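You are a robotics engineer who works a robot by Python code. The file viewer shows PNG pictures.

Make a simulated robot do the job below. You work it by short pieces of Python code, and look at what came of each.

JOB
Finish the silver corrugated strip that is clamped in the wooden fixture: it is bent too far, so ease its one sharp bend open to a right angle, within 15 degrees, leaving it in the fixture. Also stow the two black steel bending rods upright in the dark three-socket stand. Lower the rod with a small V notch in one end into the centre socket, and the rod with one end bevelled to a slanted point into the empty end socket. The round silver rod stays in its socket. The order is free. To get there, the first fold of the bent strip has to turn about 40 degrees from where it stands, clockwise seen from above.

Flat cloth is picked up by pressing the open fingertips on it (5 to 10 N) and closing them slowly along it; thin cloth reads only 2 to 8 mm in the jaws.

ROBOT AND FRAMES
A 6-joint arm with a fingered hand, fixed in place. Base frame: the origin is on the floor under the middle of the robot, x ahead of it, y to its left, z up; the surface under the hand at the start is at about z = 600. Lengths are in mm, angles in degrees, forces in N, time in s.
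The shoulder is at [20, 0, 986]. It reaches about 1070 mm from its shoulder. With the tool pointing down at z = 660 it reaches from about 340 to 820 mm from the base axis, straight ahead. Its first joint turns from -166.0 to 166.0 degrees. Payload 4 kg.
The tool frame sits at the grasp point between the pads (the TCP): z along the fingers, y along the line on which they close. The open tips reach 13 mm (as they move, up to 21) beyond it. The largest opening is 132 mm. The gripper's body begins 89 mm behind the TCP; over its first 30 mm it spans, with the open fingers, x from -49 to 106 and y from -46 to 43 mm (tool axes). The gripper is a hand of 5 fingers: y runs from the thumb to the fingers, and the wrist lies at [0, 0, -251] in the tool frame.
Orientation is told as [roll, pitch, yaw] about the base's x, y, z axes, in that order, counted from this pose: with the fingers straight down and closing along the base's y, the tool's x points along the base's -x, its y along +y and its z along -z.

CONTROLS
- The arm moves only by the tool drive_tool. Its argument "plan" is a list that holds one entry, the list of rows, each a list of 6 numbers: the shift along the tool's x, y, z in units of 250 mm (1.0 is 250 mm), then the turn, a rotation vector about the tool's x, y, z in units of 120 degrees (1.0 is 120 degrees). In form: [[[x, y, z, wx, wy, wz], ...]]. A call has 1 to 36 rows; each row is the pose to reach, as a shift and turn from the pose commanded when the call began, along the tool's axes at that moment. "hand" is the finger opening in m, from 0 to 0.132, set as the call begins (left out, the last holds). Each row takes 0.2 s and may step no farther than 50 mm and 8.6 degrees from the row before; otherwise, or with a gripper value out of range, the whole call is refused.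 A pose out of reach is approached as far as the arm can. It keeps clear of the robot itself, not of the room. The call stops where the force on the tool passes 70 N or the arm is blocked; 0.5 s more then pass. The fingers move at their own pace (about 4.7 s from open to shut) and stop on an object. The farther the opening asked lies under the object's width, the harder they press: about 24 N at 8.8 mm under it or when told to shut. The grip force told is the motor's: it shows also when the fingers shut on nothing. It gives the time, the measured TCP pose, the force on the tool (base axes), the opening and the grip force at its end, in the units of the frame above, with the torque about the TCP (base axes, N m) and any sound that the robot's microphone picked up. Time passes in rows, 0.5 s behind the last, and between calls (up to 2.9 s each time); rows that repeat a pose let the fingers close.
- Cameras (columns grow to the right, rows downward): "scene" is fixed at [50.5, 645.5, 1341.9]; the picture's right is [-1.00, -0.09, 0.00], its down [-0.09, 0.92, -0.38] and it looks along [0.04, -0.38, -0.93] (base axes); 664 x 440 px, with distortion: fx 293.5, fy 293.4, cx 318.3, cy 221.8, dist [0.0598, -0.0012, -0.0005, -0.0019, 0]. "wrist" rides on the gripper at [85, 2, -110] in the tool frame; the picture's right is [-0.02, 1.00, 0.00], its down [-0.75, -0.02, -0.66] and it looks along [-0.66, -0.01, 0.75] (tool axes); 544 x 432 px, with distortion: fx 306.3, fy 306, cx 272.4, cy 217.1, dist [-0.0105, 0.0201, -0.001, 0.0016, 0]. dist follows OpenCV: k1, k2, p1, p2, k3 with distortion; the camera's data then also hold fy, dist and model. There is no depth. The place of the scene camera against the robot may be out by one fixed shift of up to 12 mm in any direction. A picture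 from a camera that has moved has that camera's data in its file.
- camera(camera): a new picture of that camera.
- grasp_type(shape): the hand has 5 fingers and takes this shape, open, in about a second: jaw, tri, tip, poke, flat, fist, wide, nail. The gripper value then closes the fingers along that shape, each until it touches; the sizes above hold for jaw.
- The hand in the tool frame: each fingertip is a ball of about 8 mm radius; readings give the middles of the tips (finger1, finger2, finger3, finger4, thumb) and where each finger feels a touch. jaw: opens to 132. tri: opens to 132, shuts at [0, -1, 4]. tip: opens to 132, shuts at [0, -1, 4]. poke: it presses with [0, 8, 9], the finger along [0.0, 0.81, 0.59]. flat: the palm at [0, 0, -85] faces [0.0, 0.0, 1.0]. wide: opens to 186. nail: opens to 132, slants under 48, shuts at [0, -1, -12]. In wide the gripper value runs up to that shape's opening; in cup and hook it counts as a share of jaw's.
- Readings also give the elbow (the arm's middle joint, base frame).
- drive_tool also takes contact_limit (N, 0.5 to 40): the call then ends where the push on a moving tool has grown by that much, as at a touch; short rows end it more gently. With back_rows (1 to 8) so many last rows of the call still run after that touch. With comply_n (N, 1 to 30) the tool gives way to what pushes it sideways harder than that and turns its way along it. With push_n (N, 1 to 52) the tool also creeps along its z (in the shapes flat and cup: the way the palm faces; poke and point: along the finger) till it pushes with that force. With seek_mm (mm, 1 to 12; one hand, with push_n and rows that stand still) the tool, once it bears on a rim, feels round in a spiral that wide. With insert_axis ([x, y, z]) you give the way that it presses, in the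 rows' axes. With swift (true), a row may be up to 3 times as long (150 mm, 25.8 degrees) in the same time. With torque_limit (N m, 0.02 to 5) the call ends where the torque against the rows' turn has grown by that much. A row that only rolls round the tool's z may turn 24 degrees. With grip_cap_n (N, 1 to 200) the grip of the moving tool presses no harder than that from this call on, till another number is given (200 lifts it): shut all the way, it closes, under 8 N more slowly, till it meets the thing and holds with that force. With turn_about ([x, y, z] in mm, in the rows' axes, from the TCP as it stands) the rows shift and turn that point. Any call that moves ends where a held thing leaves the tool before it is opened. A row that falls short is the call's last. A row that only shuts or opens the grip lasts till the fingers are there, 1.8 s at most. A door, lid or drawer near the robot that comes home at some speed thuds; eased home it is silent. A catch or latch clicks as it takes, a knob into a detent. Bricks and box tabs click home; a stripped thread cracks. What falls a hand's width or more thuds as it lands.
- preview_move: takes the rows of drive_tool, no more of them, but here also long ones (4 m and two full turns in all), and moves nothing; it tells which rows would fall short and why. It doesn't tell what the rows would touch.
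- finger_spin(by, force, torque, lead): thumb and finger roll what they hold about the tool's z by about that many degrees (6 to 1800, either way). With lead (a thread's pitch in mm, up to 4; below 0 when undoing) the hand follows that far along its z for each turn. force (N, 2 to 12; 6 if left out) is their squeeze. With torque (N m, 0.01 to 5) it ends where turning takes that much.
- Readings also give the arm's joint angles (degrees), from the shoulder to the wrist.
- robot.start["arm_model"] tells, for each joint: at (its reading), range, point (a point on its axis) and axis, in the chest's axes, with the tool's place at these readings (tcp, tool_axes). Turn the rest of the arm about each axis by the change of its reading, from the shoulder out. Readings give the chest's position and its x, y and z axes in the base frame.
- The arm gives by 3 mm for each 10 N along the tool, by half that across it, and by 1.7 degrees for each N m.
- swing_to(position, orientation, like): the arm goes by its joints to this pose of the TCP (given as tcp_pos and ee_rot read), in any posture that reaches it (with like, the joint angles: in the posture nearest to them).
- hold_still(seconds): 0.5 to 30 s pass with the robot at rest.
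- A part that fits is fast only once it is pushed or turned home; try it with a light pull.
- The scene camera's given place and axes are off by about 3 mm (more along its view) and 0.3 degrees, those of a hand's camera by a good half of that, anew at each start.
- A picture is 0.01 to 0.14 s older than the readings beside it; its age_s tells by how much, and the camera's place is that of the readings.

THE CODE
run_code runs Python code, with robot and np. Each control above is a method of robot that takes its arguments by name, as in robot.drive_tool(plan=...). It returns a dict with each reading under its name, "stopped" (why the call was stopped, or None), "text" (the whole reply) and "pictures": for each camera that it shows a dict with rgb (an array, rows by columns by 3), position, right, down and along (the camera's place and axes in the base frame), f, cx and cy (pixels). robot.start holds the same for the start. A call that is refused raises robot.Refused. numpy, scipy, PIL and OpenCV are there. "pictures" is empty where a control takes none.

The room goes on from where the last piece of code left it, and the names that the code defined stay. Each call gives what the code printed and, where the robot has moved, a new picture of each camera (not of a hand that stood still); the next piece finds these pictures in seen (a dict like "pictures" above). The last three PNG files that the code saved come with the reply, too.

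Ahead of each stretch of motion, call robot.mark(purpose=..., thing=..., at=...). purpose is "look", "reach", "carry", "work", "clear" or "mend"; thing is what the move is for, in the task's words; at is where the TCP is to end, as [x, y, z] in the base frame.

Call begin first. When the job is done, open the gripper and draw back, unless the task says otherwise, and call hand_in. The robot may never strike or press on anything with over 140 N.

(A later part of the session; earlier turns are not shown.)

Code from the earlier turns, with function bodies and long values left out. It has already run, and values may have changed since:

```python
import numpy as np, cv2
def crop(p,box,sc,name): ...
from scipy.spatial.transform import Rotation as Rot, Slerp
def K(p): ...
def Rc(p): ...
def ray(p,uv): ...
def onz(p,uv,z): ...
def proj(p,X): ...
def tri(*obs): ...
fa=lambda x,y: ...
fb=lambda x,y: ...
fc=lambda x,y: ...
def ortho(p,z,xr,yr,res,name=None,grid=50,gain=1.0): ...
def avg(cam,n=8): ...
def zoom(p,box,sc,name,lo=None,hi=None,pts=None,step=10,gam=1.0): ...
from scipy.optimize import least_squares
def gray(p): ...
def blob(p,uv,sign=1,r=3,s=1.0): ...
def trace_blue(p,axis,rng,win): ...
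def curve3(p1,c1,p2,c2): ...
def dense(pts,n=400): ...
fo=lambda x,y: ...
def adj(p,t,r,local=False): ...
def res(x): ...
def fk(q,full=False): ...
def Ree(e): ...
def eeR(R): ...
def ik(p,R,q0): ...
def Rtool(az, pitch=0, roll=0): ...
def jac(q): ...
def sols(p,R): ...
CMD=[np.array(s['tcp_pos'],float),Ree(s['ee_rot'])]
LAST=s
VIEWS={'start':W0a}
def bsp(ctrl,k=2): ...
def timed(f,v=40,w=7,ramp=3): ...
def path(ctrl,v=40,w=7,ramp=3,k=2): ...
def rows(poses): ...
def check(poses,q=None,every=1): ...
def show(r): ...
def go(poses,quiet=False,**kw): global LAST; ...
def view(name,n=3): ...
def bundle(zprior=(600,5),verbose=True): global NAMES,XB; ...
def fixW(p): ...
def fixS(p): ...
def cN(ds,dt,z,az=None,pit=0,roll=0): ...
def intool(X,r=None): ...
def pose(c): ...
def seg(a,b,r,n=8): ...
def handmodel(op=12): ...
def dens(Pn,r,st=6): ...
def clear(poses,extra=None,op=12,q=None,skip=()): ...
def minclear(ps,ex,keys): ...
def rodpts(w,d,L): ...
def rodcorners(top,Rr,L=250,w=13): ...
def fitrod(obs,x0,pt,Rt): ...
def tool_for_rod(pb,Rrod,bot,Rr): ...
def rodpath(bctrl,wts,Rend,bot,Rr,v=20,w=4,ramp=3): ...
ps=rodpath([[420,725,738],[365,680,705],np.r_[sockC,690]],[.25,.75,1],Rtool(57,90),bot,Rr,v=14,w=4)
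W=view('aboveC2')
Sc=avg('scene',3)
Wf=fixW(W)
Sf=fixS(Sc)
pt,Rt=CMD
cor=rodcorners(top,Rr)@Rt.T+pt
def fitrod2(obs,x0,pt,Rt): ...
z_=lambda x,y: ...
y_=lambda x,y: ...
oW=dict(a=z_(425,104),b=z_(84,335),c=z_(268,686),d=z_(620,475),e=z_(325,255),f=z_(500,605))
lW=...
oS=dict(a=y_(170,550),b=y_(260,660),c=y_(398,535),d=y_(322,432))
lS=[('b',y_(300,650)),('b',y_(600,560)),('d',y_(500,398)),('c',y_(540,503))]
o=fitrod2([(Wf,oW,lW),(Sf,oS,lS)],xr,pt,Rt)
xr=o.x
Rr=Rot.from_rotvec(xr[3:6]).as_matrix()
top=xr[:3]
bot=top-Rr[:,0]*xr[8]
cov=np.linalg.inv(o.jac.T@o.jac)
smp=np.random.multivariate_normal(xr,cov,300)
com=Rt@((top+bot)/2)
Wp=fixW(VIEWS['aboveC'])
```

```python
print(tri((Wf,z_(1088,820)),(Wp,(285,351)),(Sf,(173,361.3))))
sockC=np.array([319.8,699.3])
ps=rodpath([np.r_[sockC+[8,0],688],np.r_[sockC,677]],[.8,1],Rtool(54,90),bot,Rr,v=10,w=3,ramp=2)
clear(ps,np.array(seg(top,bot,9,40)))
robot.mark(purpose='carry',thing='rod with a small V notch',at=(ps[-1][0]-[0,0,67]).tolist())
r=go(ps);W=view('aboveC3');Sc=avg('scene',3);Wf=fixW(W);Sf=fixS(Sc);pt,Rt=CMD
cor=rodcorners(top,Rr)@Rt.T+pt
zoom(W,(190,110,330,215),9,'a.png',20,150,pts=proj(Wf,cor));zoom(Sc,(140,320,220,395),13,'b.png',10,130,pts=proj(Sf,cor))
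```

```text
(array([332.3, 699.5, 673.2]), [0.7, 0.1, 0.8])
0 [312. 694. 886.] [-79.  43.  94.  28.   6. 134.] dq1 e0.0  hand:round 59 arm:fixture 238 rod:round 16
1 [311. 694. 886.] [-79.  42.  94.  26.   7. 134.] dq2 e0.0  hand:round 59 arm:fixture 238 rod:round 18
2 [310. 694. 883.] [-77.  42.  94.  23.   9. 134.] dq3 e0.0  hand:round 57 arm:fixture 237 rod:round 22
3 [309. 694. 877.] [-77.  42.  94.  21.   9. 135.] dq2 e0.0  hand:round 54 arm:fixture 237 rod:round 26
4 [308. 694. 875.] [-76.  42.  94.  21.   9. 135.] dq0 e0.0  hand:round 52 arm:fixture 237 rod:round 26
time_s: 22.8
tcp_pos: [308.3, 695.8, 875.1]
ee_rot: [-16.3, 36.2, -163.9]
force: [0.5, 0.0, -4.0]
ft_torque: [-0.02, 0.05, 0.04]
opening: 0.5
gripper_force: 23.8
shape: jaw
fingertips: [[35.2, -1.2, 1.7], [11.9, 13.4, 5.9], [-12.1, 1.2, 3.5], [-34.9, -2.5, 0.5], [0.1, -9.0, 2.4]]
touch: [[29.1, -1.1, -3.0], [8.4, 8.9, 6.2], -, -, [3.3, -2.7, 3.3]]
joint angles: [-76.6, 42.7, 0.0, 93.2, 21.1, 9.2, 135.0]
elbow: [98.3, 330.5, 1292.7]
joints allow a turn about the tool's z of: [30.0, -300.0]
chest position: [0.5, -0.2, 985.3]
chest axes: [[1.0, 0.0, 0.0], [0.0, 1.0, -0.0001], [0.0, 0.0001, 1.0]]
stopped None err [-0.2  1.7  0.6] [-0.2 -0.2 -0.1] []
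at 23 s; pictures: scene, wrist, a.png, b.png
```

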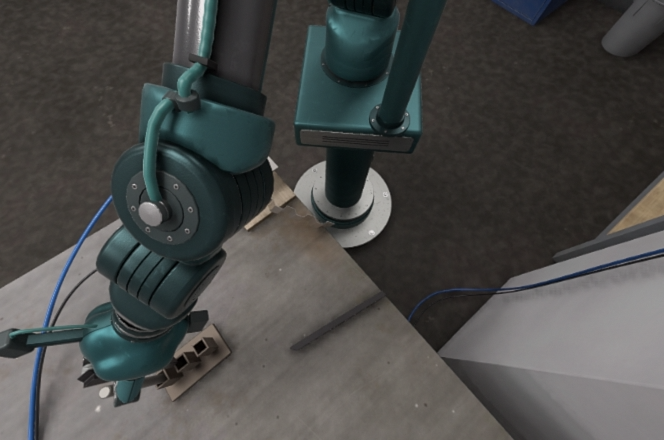

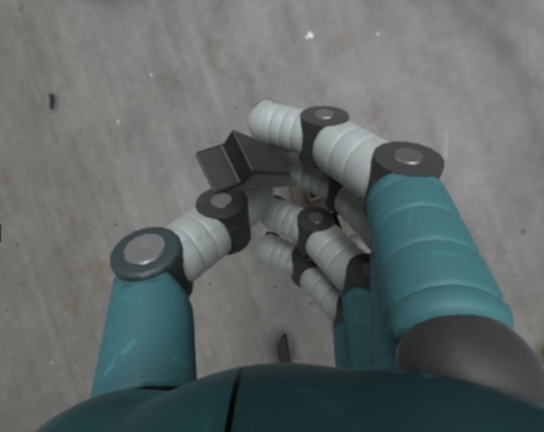

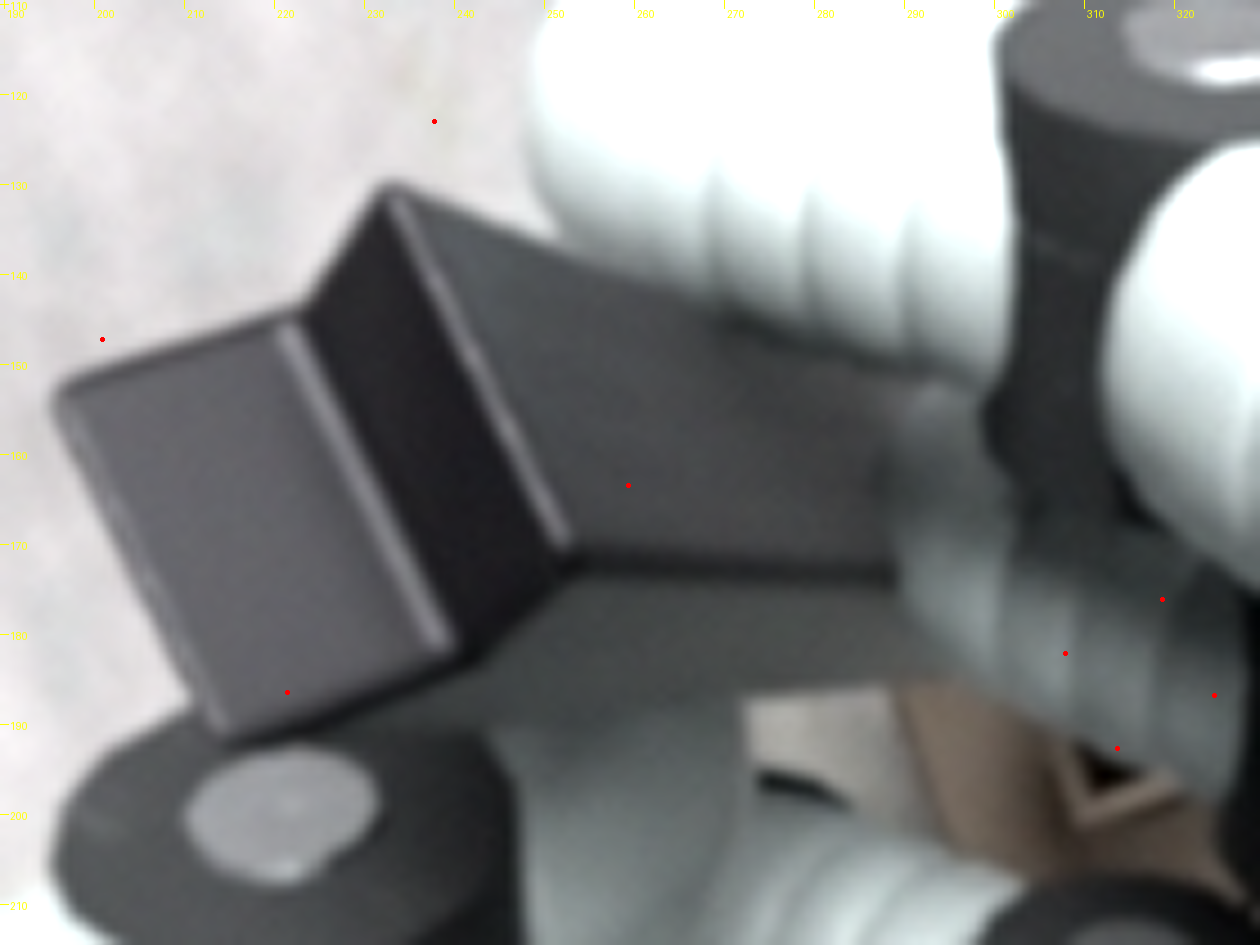

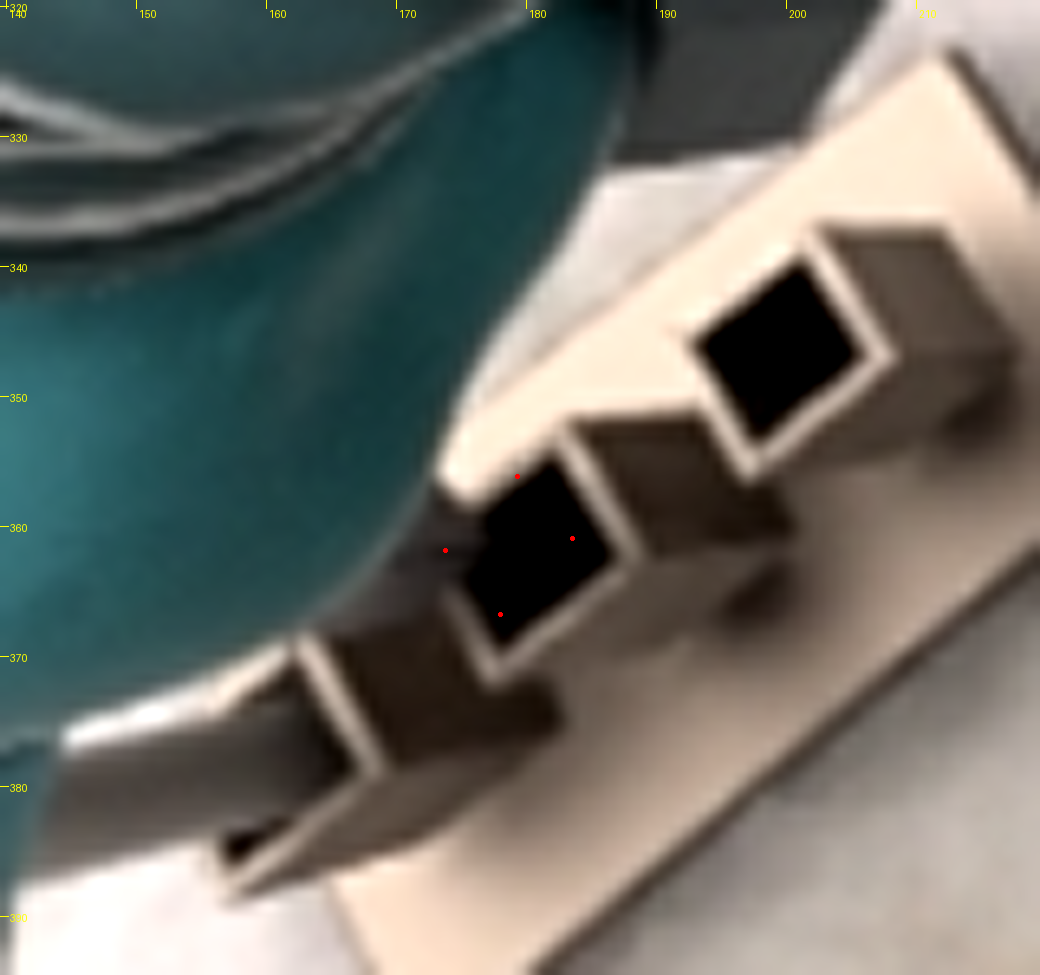

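```python
oW=dict(a=z_(388,178),b=z_(48,395),c=z_(218,752),d=z_(578,565),e=z_(297,310),f=z_(460,665))
lW=[('a',z_(450,203)),('a',z_(550,245)),('c',z_(760,692)),('c',z_(900,680)),('d',z_(650,567)),('d',z_(880,575))]
o=fitrod2([(Wf,oW,lW)],xr,pt,Rt);print(o.x,o.fun)
def setrod(o):
    global xr,Rr,top,bot
    xr=o.x;Rr=Rot.from_rotvec(xr[3:6]).as_matrix();top=xr[:3];bot=top-Rr[:,0]*xr[8];print('top',top,'bot',bot)
    com=Rt@((top+bot)/2);print('torque',np.cross(com/1000,[0,0,-3.4]).round(3).tolist(),'bottom',pt+Rt@bot,'dir',(Rt@Rr[:,0]).round(3).tolist(),'face az',np.degrees(np.arctan2(*(Rt@Rr[:,2])[1::-1])))
    for c in LAST['fingertips']: print((np.array(c)-top)@Rr)
setrod(o)
cor=rodcorners(top,Rr)@Rt.T+pt
zoom(Sc,(155,345,195,380),25,'a.png',0,90,pts=proj(Sf,cor),step=5,gam=.7);zoom(Sc,(55,335,135,410),12,'b.png',0,130,pts=proj(Sf,cor))
print(proj(Sf,cor))
print([onz(Wf,z_(1095,795),z) for z in (668,671,674)],tri((Wf,z_(1095,795)),(Sf,(186.8,361.7))))
```

```text
[ 40.2 -13.3 -35.9   0.3   0.9  -0.5  13.    6.1 250.    0.    0. ] [-0.6  0.1 -0.1 -0.8  1.1  0.4 -0.6 -0.2 -0.4 -0.4  0.8 -0.7  0.5 -0.5  0.5 -0.7  0.1  0.8  0.  -0.4  0.   0.   0. ]
top [ 40.2 -13.3 -35.9] bot [-94.7  51.1 164.4]
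torque [-0.017, 0.057, 0.0] bottom [332.9 699.2 679.7] dir [-0.062, 0.001, 0.998] face az 51.68501552874122
[-36.   10.1  13.8]
[-55.7  11.4  -5.8]
[-63.6 -11.2 -18.3]
[-72.6 -26.  -34. ]
[-53.5 -14.   -6.3]
[[ 93.4 376.1]
 [ 81.9 386. ]
 [ 87.  367.6]
 [ 75.5 377.3]
 [176.3 360.6]
 [170.4 366.2]
 [172.2 355.6]
 [166.3 361.1]]
[array([304. , 698.8, 668. ]), array([304.2, 698.5, 671. ]), array([304.4, 698.2, 674. ])] (array([304.5, 698.4, 676. ]), [0.4, 0.4])
at 23 s; pictures: a.png, b.png
```

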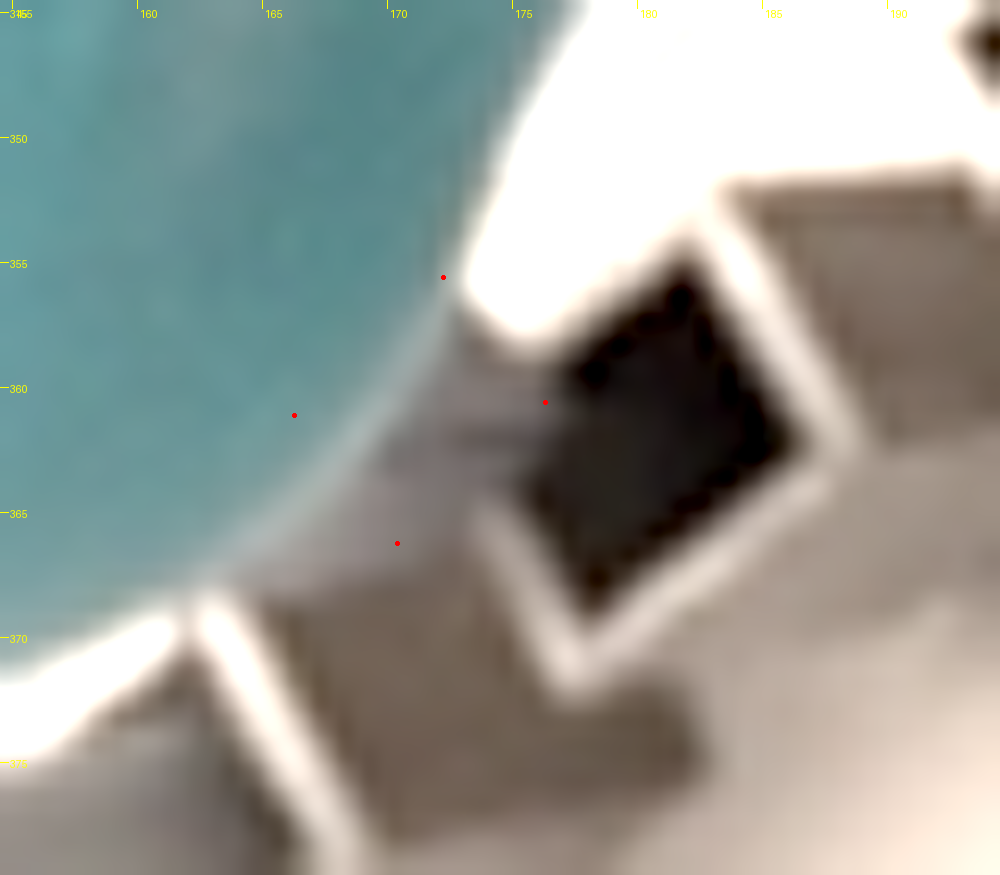

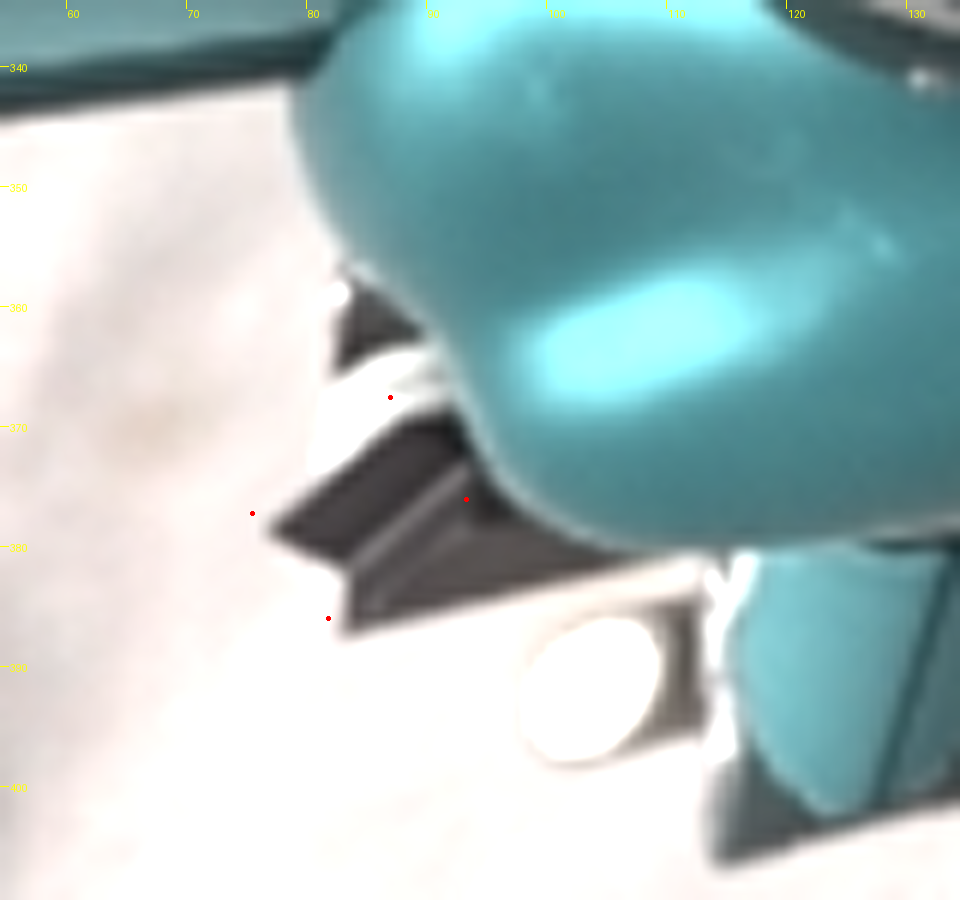

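```python
sockC=np.array([318.5,699.0])
Rz=lambda a:Rot.from_euler('z',a,degrees=True).as_matrix()
ps=rodpath([np.r_[sockC+[-2,0],676]],[1],Rz(-3)@Rt@Rr,bot,Rr,v=10,w=3,ramp=1.5);print(len(ps))
r=go(ps);W=view('aboveC4');Sc=avg('scene',3);Wf=fixW(W);Sf=fixS(Sc);pt,Rt=CMD
cor=rodcorners(top,Rr)@Rt.T+pt
zoom(W,(190,110,330,215),9,'a.png',20,150,pts=proj(Wf,cor));zoom(Sc,(155,345,195,380),25,'b.png',0,90,pts=proj(Sf,cor)+[.8,1],step=5,gam=.7)
```

```text
3
time_s: 23.9
tcp_pos: [292.2, 696.0, 870.0]
ee_rot: [-16.3, 36.2, -166.5]
force: [0.5, 0.4, -1.8]
ft_torque: [-0.06, -0.03, 0.01]
opening: 0.1
gripper_force: 24.2
shape: jaw
fingertips: [[35.2, -1.2, 1.7], [11.9, 13.4, 5.9], [-12.5, 0.0, 3.3], [-34.9, -2.5, 0.5], [0.2, -10.2, 2.8]]
touch: [[29.4, -1.5, -2.6], [9.4, 8.5, 5.9], -, -, [2.9, -4.0, 3.3]]
joint angles: [-79.1, 43.1, 0.0, 93.0, 24.0, 10.5, 138.6]
elbow: [86.0, 336.6, 1290.8]
joints allow a turn about the tool's z of: [30.0, -310.0]
chest position: [0.5, -0.3, 985.3]
chest axes: [[1.0, 0.0, 0.0], [0.0, 1.0, 0.0], [0.0, 0.0, 1.0]]
stopped None err [ 0.4  0.7 -0.9] [-0.2 -0.2  0.3] []
at 24 s; pictures: scene, wrist, a.png, b.png
```

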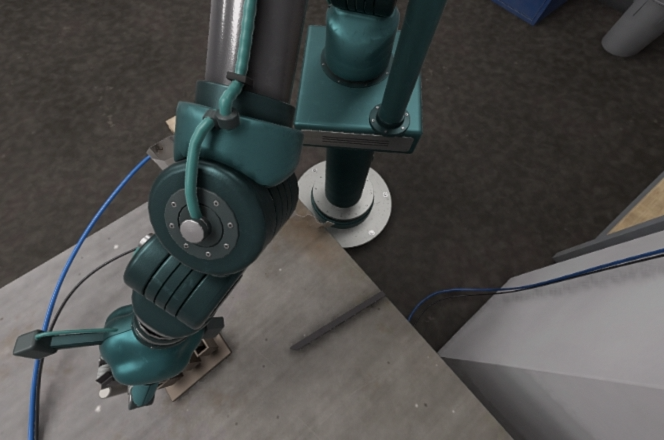

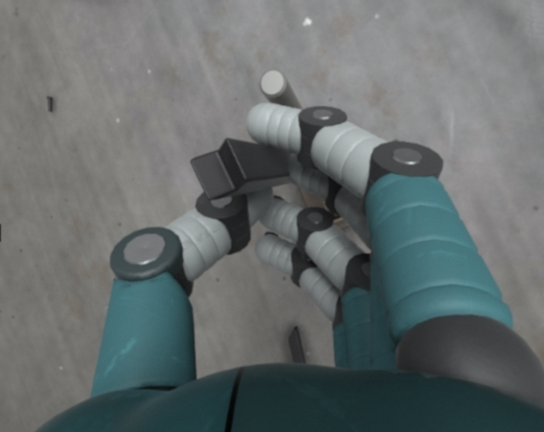

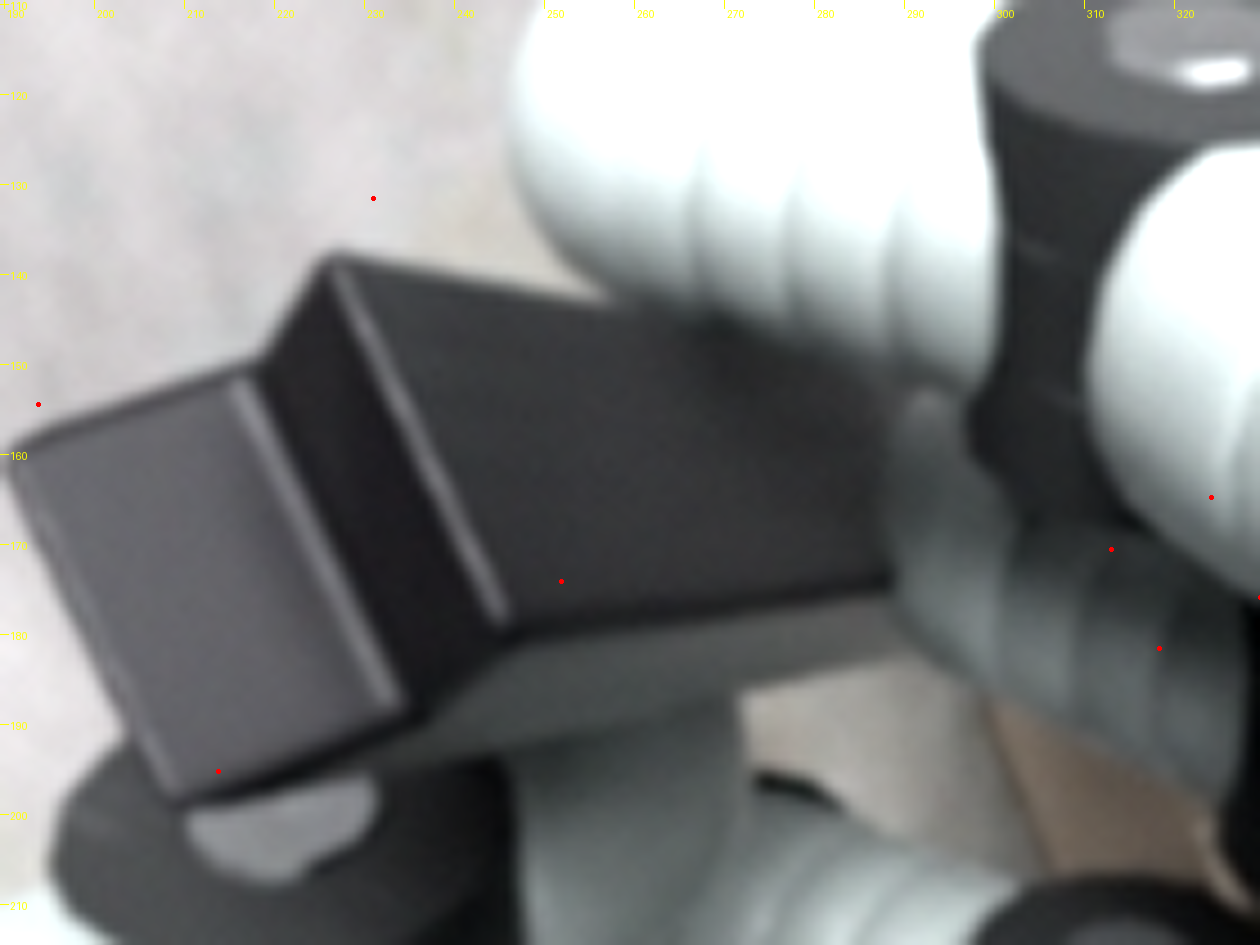

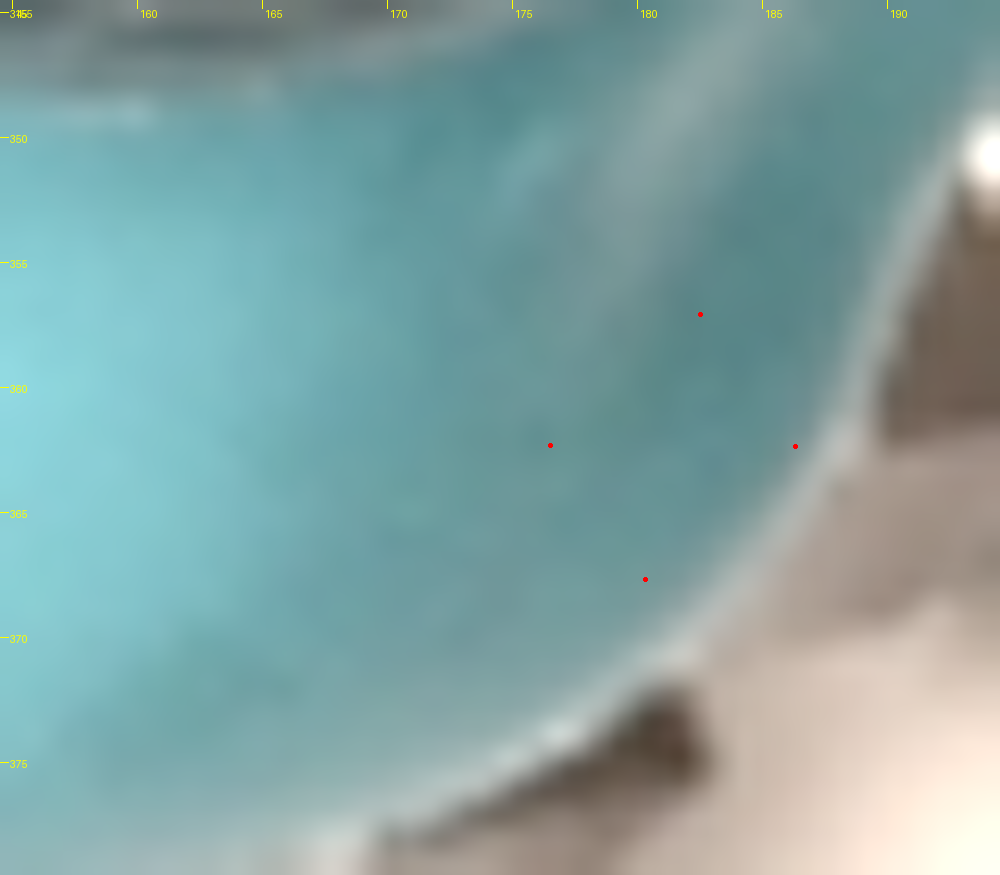

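```python
oW=dict(a=z_(328,246),b=z_(0,452),c=z_(168,815),d=z_(515,638),e=z_(252,365),f=z_(410,720))
lW=[('a',z_(400,259)),('a',z_(600,301)),('c',z_(760,690)),('c',z_(890,657)),('d',z_(600,627)),('d',z_(870,587))]
o=fitrod2([(Wf,oW,lW)],xr,pt,Rt);print(o.x,o.fun);setrod(o)
sq=np.array([[13.8,0],[0,13.8],[-13.8,0],[0,-13.8]])
zoom(W,(250,60,400,260),5,'a.png',0,200,pts=np.vstack([proj(Wf,np.c_[sq+sockC,[676]*4]),proj(Wf,pt+Rt@bot)]))
zoom(Sc,(80,310,240,420),7,'b.png',10,150)
print(tri((Wf,(273.5,82.5)),(Sf,(104,391.7))))
```

```text
[ 39.5 -14.7 -37.5   0.3   0.9  -0.5  13.    6.  250.    0.    0. ] [-0.4  0.1 -0.4 -0.4  0.8  0.5 -0.2 -0.1 -0.6 -0.6  1.  -0.5  0.6 -0.3 -0.8  0.2 -0.3  1.1  0.  -0.5  0.   0.   0. ]
top [ 39.5 -14.7 -37.5] bot [-86.6  57.7 165.9]
torque [-0.008, 0.071, 0.0] bottom [326.1 695.1 678.1] dir [-0.108, 0.021, 0.994] face az 47.97652199996393
[-37.9   9.9  14.1]
[-57.3  10.5  -5.8]
[-63.7 -13.5 -18.6]
[-72.  -27.2 -34.7]
[-53.9 -15.8  -5.7]
(array([350.4, 730.3, 826.9]), [0.4, 0.4])
at 24 s; pictures: a.png, b.png
```

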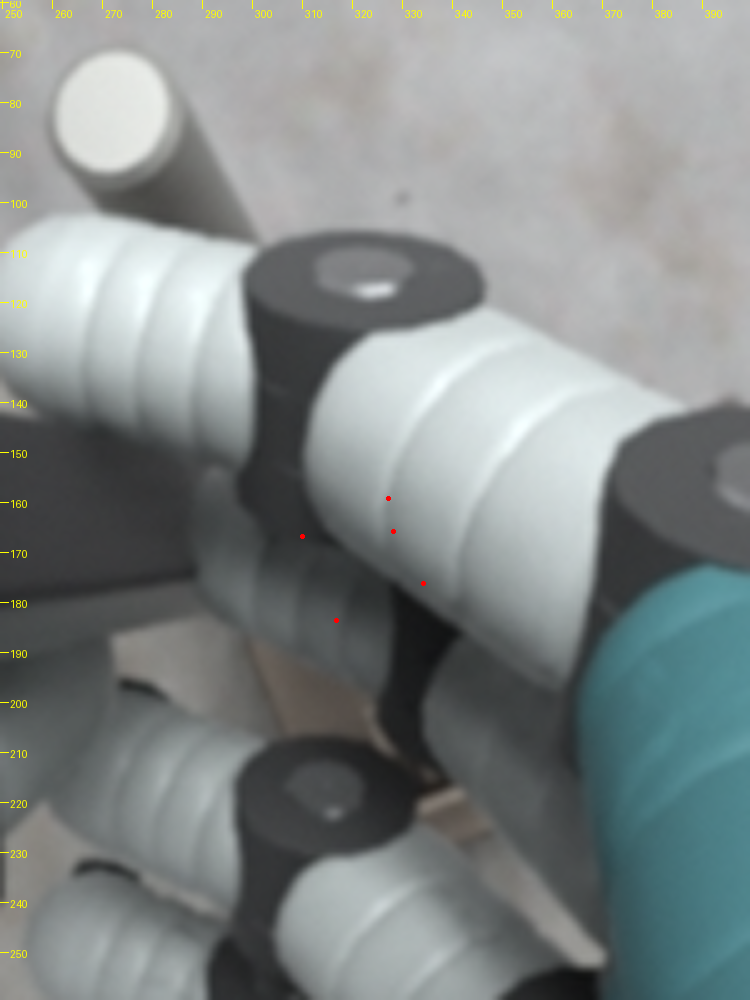

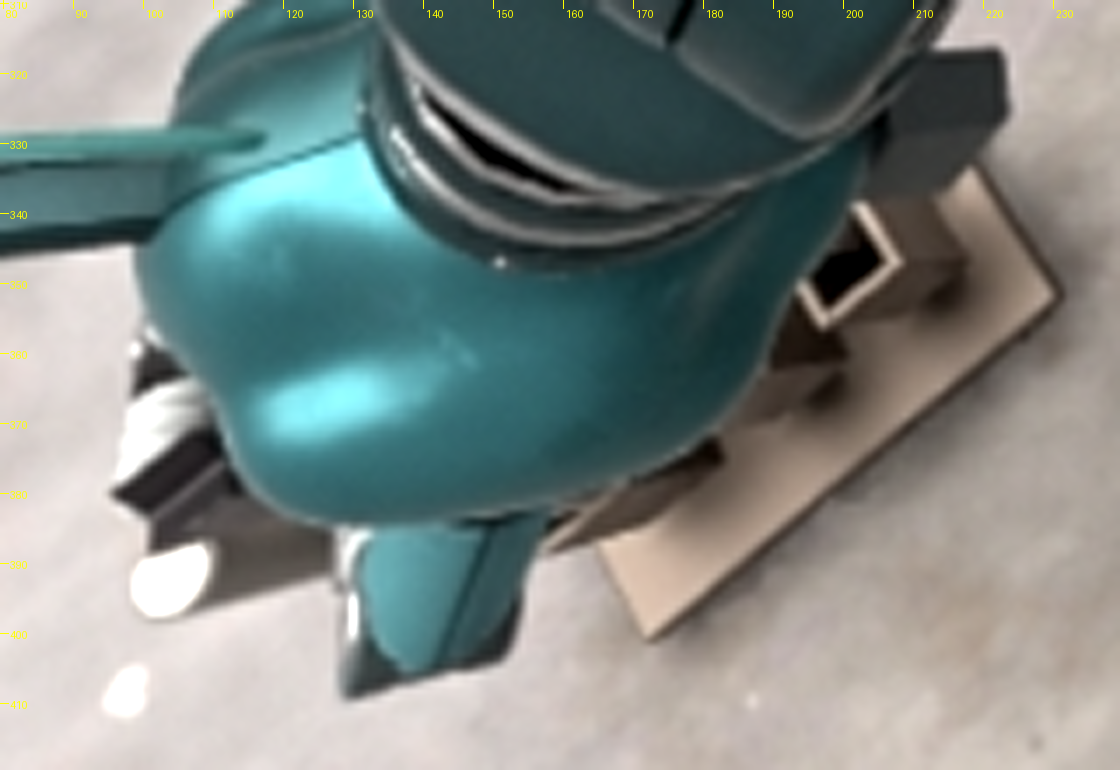

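```python
def upright(Rrod,frac):
    d=Rrod[:,0];ax=np.cross(d,[0,0,1]);return Rot.from_rotvec(ax/np.linalg.norm(ax)*np.arccos(d[2])*frac).as_matrix()@Rrod
pb=pt+Rt@bot
ps=[tool_for_rod(pb+[-1,.5,3],upright(Rt@Rr,.05),bot,Rr),tool_for_rod([320,697,681.5],upright(Rt@Rr,.35),bot,Rr),tool_for_rod([316,698.7,681.5],upright(Rt@Rr,.55),bot,Rr)]
r=go(ps);W=view('aboveC5');Sc=avg('scene',3);Wf=fixW(W);Sf=fixS(Sc);pt,Rt=CMD
cor=rodcorners(top,Rr)@Rt.T+pt
z_=zoom(W,(180,110,330,215),8,'a.png',20,150,pts=proj(Wf,cor));zoom(Sc,(155,345,195,380),25,'b.png',0,90,pts=proj(Sf,cor)+[.8,1],step=5,gam=.7)
```

```text
time_s: 25.0
tcp_pos: [292.1, 696.6, 874.7]
ee_rot: [-18.0, 32.7, -167.8]
force: [-0.6, -0.4, -3.5]
ft_torque: [0.01, 0.01, -0.02]
opening: 0.1
gripper_force: 24.5
shape: jaw
fingertips: [[35.1, -1.3, 1.9], [11.9, 13.4, 5.9], [-12.5, 0.0, 3.3], [-34.9, -2.5, 0.5], [0.2, -10.2, 2.8]]
touch: [[28.6, -1.1, -2.1], [9.6, 9.4, 6.4], -, -, [2.3, -3.3, 3.0]]
joint angles: [-77.4, 42.4, 0.0, 92.2, 20.3, 12.8, 139.6]
elbow: [90.1, 327.5, 1294.7]
joints allow a turn about the tool's z of: [30.0, -310.0]
chest position: [0.5, -0.3, 985.3]
chest axes: [[1.0, 0.0, 0.0], [0.0, 1.0, -0.0001], [0.0, 0.0001, 1.0]]
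stopped None err [-1.2 -0.  -1.3] [-0.3  0.2 -0.1] []
at 25 s; pictures: scene, wrist, a.png, b.png
```

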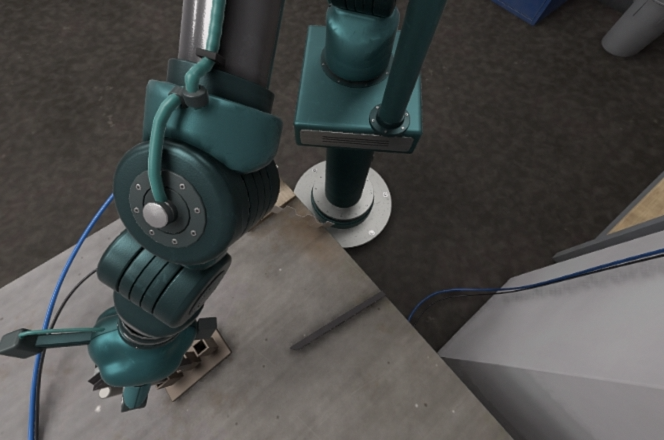

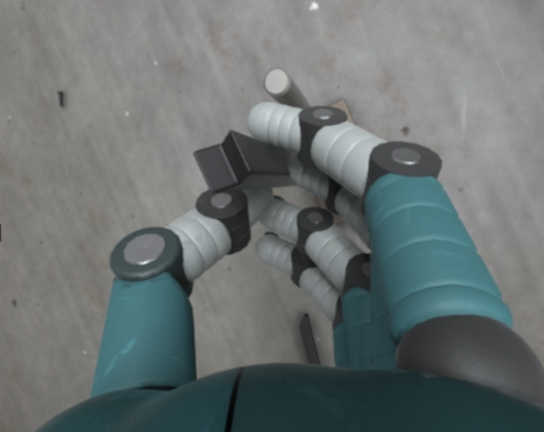

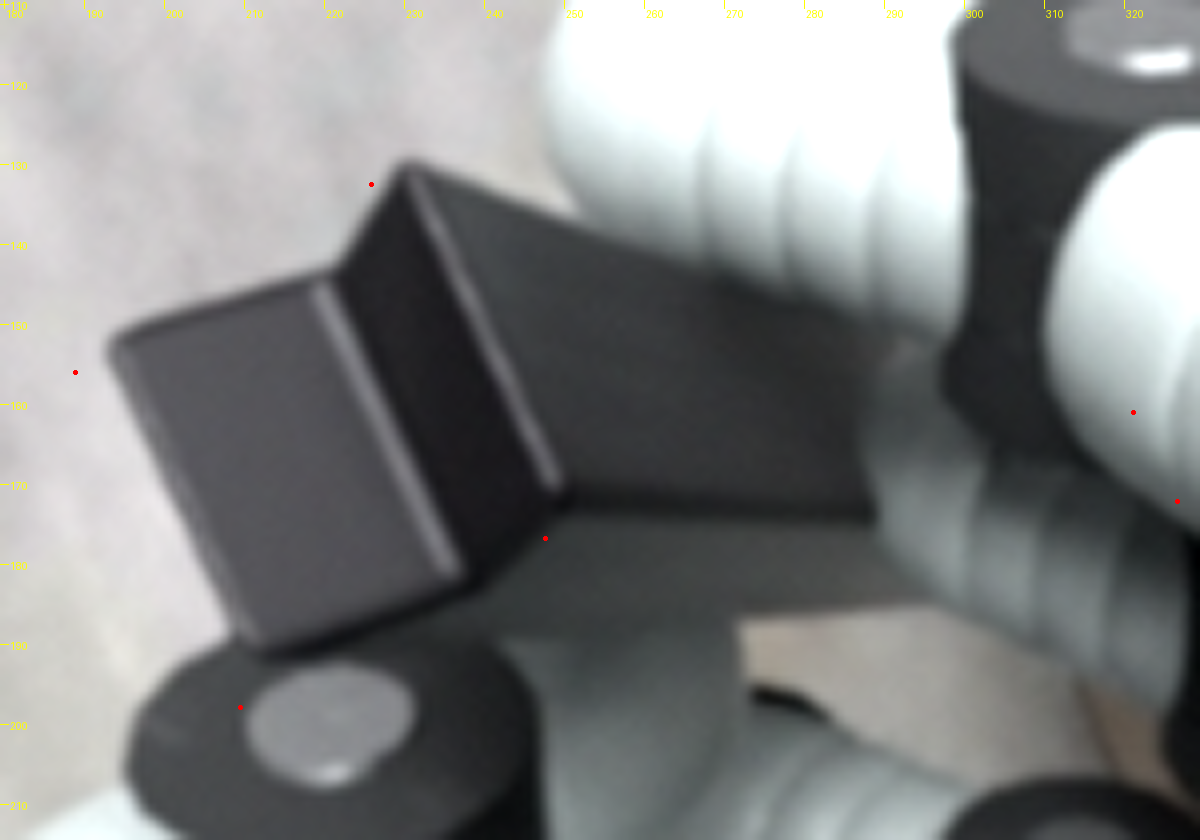

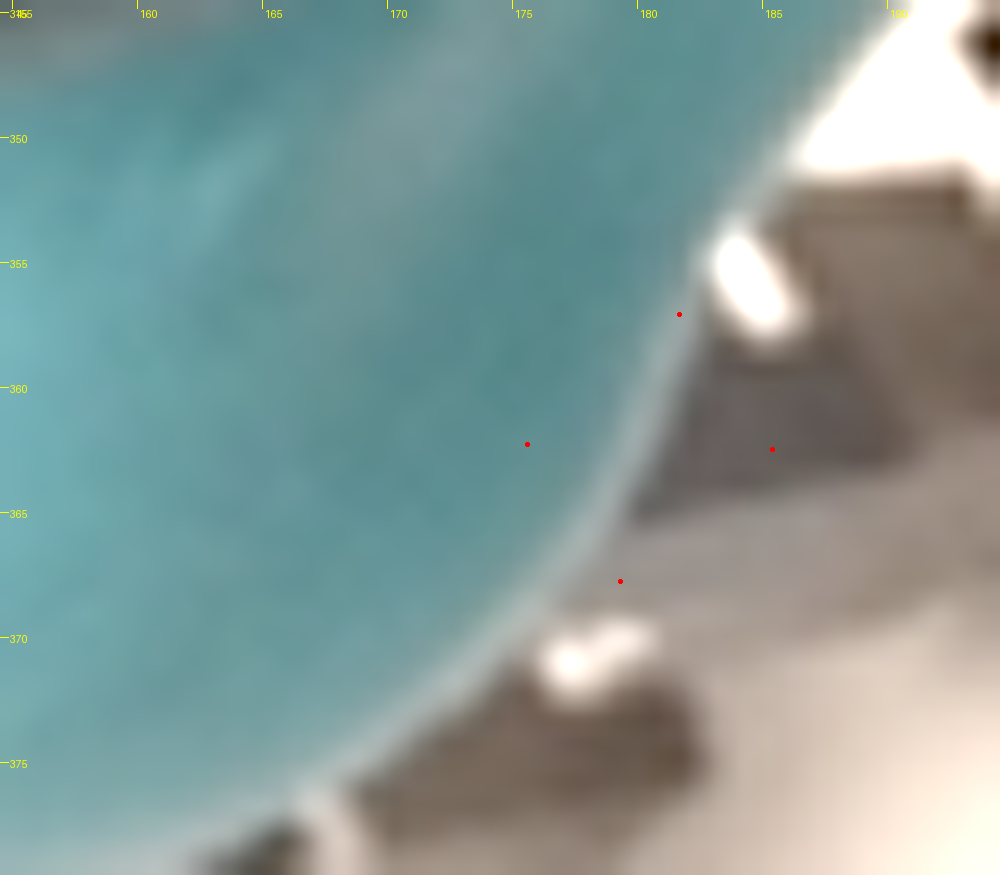

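```python
oW=dict(a=z_(407,157),b=z_(105,343),c=z_(255,665),d=z_(572,503),e=z_(330,270),f=z_(470,590))
lW=[('a',z_(470,180)),('a',z_(570,216)),('c',z_(760,620)),('c',z_(920,604)),('d',z_(650,508)),('d',z_(860,516))]
o=fitrod2([(Wf,oW,lW)],xr,pt,Rt);print(o.fun);setrod(o)
cor=rodcorners(top,Rr)@Rt.T+pt;print(proj(Sf,cor[4:]),'seen corner',(155+925/25-.5,345+455/25-.5))
pb=pt+Rt@bot
cS=onz(Sf,(191.5,362.7),pb[2])-(cor[4]-pb);sS=np.mean([onz(Sf,q,676) for q in [(182,354),(186.8,361.7),(177.6,369.3),(173,361.3)]],0)
print('scene says shift',sS-cS,'wrist says',sockC-pb[:2])
```

```text
[-0.3 -0.1  0.1 -0.6  0.6  0.6 -0.7  0.1 -0.3 -0.2  0.8 -0.5  0.   0.  -0.1 -0.1 -0.1  0.5  0.1 -0.6  0.   0.   0. ]
top [ 39.5 -14.  -35.4] bot [-96.6  55.8 162.4]
torque [-0.009, 0.041, 0.0] bottom [305.7 697.2 679.4] dir [-0.002, 0.017, 1.0] face az 47.33818888499286
[-35.4  10.1  14.6]
[-55.3  11.6  -4.7]
[-62.8 -12.2 -17.4]
[-72.1 -25.4 -33.3]
[-52.7 -14.8  -5. ]
[[190.5 361. ]
 [184.6 366.2]
 [186.9 355.6]
 [181.  360.7]] seen corner (191.5, 362.7)
scene says shift [14.9 -0.4 -3.4] wrist says [12.8  1.8]
at 25 s; pictures: none, as the robot has not moved
```

```python
d=np.array([13.5,0.6,0])
ps=[(pt+d*.45+[0,0,2],Rt),(pt+d*.9+[0,0,2],Rt),(pt+d+[0,0,0.5],Rt)]+[(pt+d+[0,0,-z],Rt) for z in (1.5,3.5,5.5,8,12,16)]
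r=go(ps,contact_limit=2.5);W=view('inC');Sc=avg('scene',3);Wf=fixW(W);Sf=fixS(Sc);pt,Rt=CMD
cor=rodcorners(top,Rr)@Rt.T+pt
z_=zoom(W,(180,110,330,215),8,'a.png',20,150,pts=proj(Wf,cor));zoom(Sc,(155,345,195,380),25,'b.png',0,90,step=5,gam=.7)
```

```text
time_s: 27.2
tcp_pos: [307.5, 697.5, 859.4]
ee_rot: [-18.0, 32.8, -167.8]
force: [0.0, 0.5, -3.6]
ft_torque: [-0.01, 0.09, -0.03]
opening: 0.1
gripper_force: 23.4
shape: jaw
fingertips: [[34.7, -0.2, 2.1], [11.9, 13.4, 5.9], [-12.5, 0.0, 3.3], [-34.9, -2.5, 0.5], [0.2, -10.2, 2.8]]
touch: [[28.4, -0.3, -2.3], [8.7, 9.5, 6.1], -, -, [0.8, -3.3, 3.7]]
joint angles: [-76.0, 44.0, 0.0, 91.9, 19.4, 11.2, 139.1]
elbow: [105.8, 337.9, 1281.8]
joints allow a turn about the tool's z of: [30.0, -310.0]
chest position: [0.5, -0.2, 985.3]
chest axes: [[1.0, 0.0, 0.0], [0.0, 1.0, -0.0001], [0.0, 0.0001, 1.0]]
stopped None err [ 0.7  0.3 -0.6] [-0.3  0.1 -0.1] []
at 27 s; pictures: scene, wrist, a.png, b.png
```

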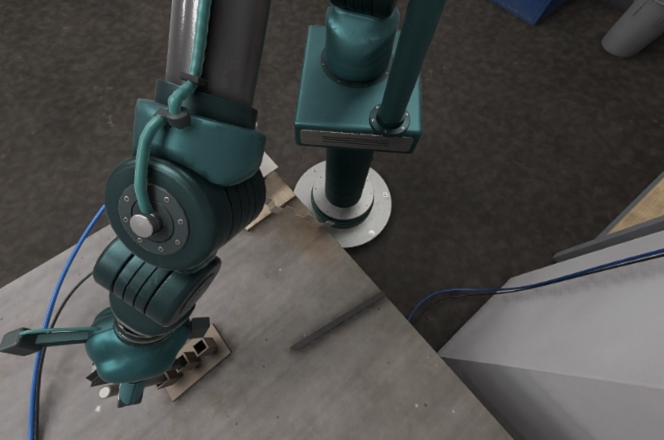

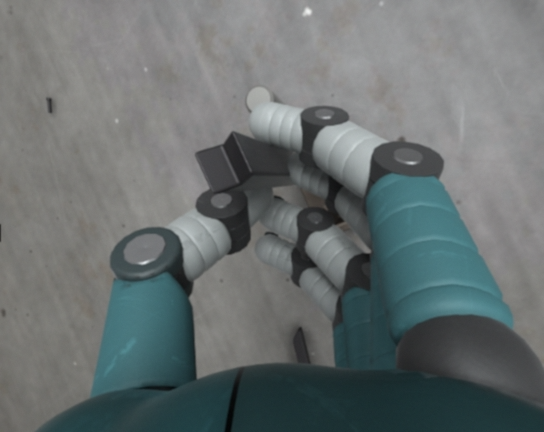

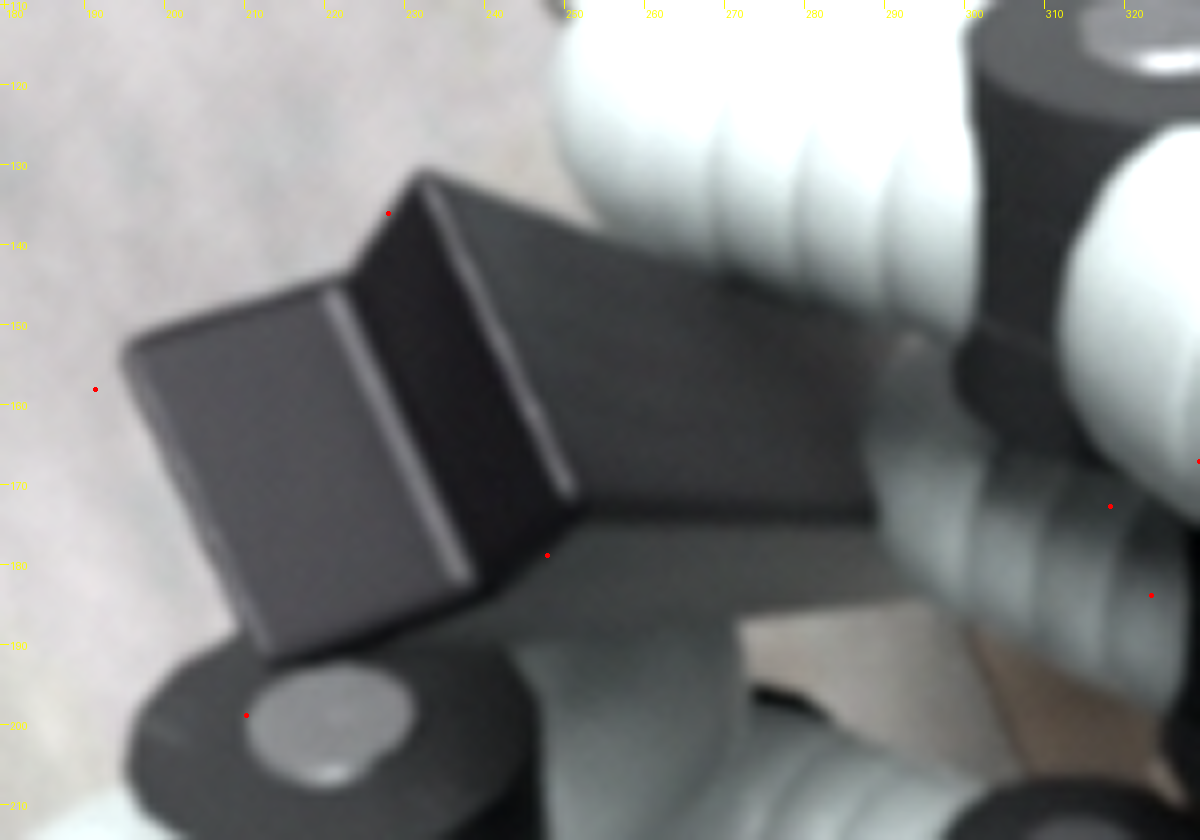

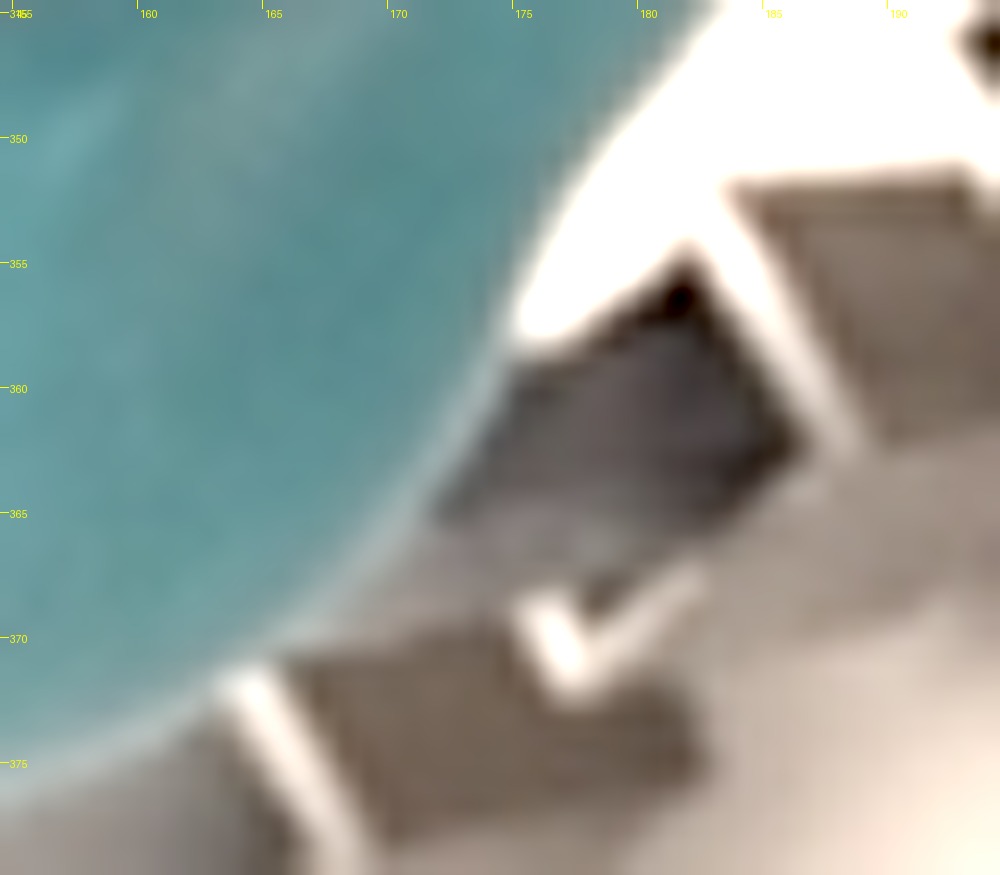

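```python
ps=[(pt+[0,0,-z],Rt) for z in (4,9,14,19,24,29,34,39,43,46,48,49.5,51,52.5,54,55.5,57)]
r=go(ps,contact_limit=2.5);pt,Rt=CMD;print(pt+Rt@bot)
```

```text
time_s: 30.4
tcp_pos: [306.5, 699.2, 811.0]
ee_rot: [-18.0, 32.8, -167.8]
force: [-0.3, 0.2, -1.7]
ft_torque: [0.0, 0.06, 0.0]
opening: 0.1
gripper_force: 23.9
shape: jaw
fingertips: [[35.4, -0.8, 3.3], [11.9, 13.4, 5.9], [-12.5, 0.0, 3.3], [-34.9, -2.5, 0.5], [0.2, -10.2, 2.8]]
touch: [[28.8, -0.9, -1.3], [9.5, 9.3, 6.4], -, -, [1.6, -2.7, 2.2]]
joint angles: [-76.1, 48.2, 0.0, 92.6, 19.2, 6.5, 140.8]
elbow: [108.7, 353.0, 1261.8]
joints allow a turn about the tool's z of: [30.0, -310.0]
chest position: [0.5, -0.3, 985.3]
chest axes: [[1.0, 0.0, 0.0], [0.0, 1.0, 0.0], [0.0, 0.0, 1.0]]
stopped in row 14: the force on the tool changed by as much as was asked; the commanded pose now lies on the row's line, as far along as the tool got
stopped stopped in row 14: the force on the tool changed by as much as was asked; the commanded pose now lies on the row's line, as far along as the tool got err [-0.3  2.   8. ] [-0.3  0.1 -0.1] []
[318.7 698.9 614.4]
at 30 s; pictures: scene, wrist
```

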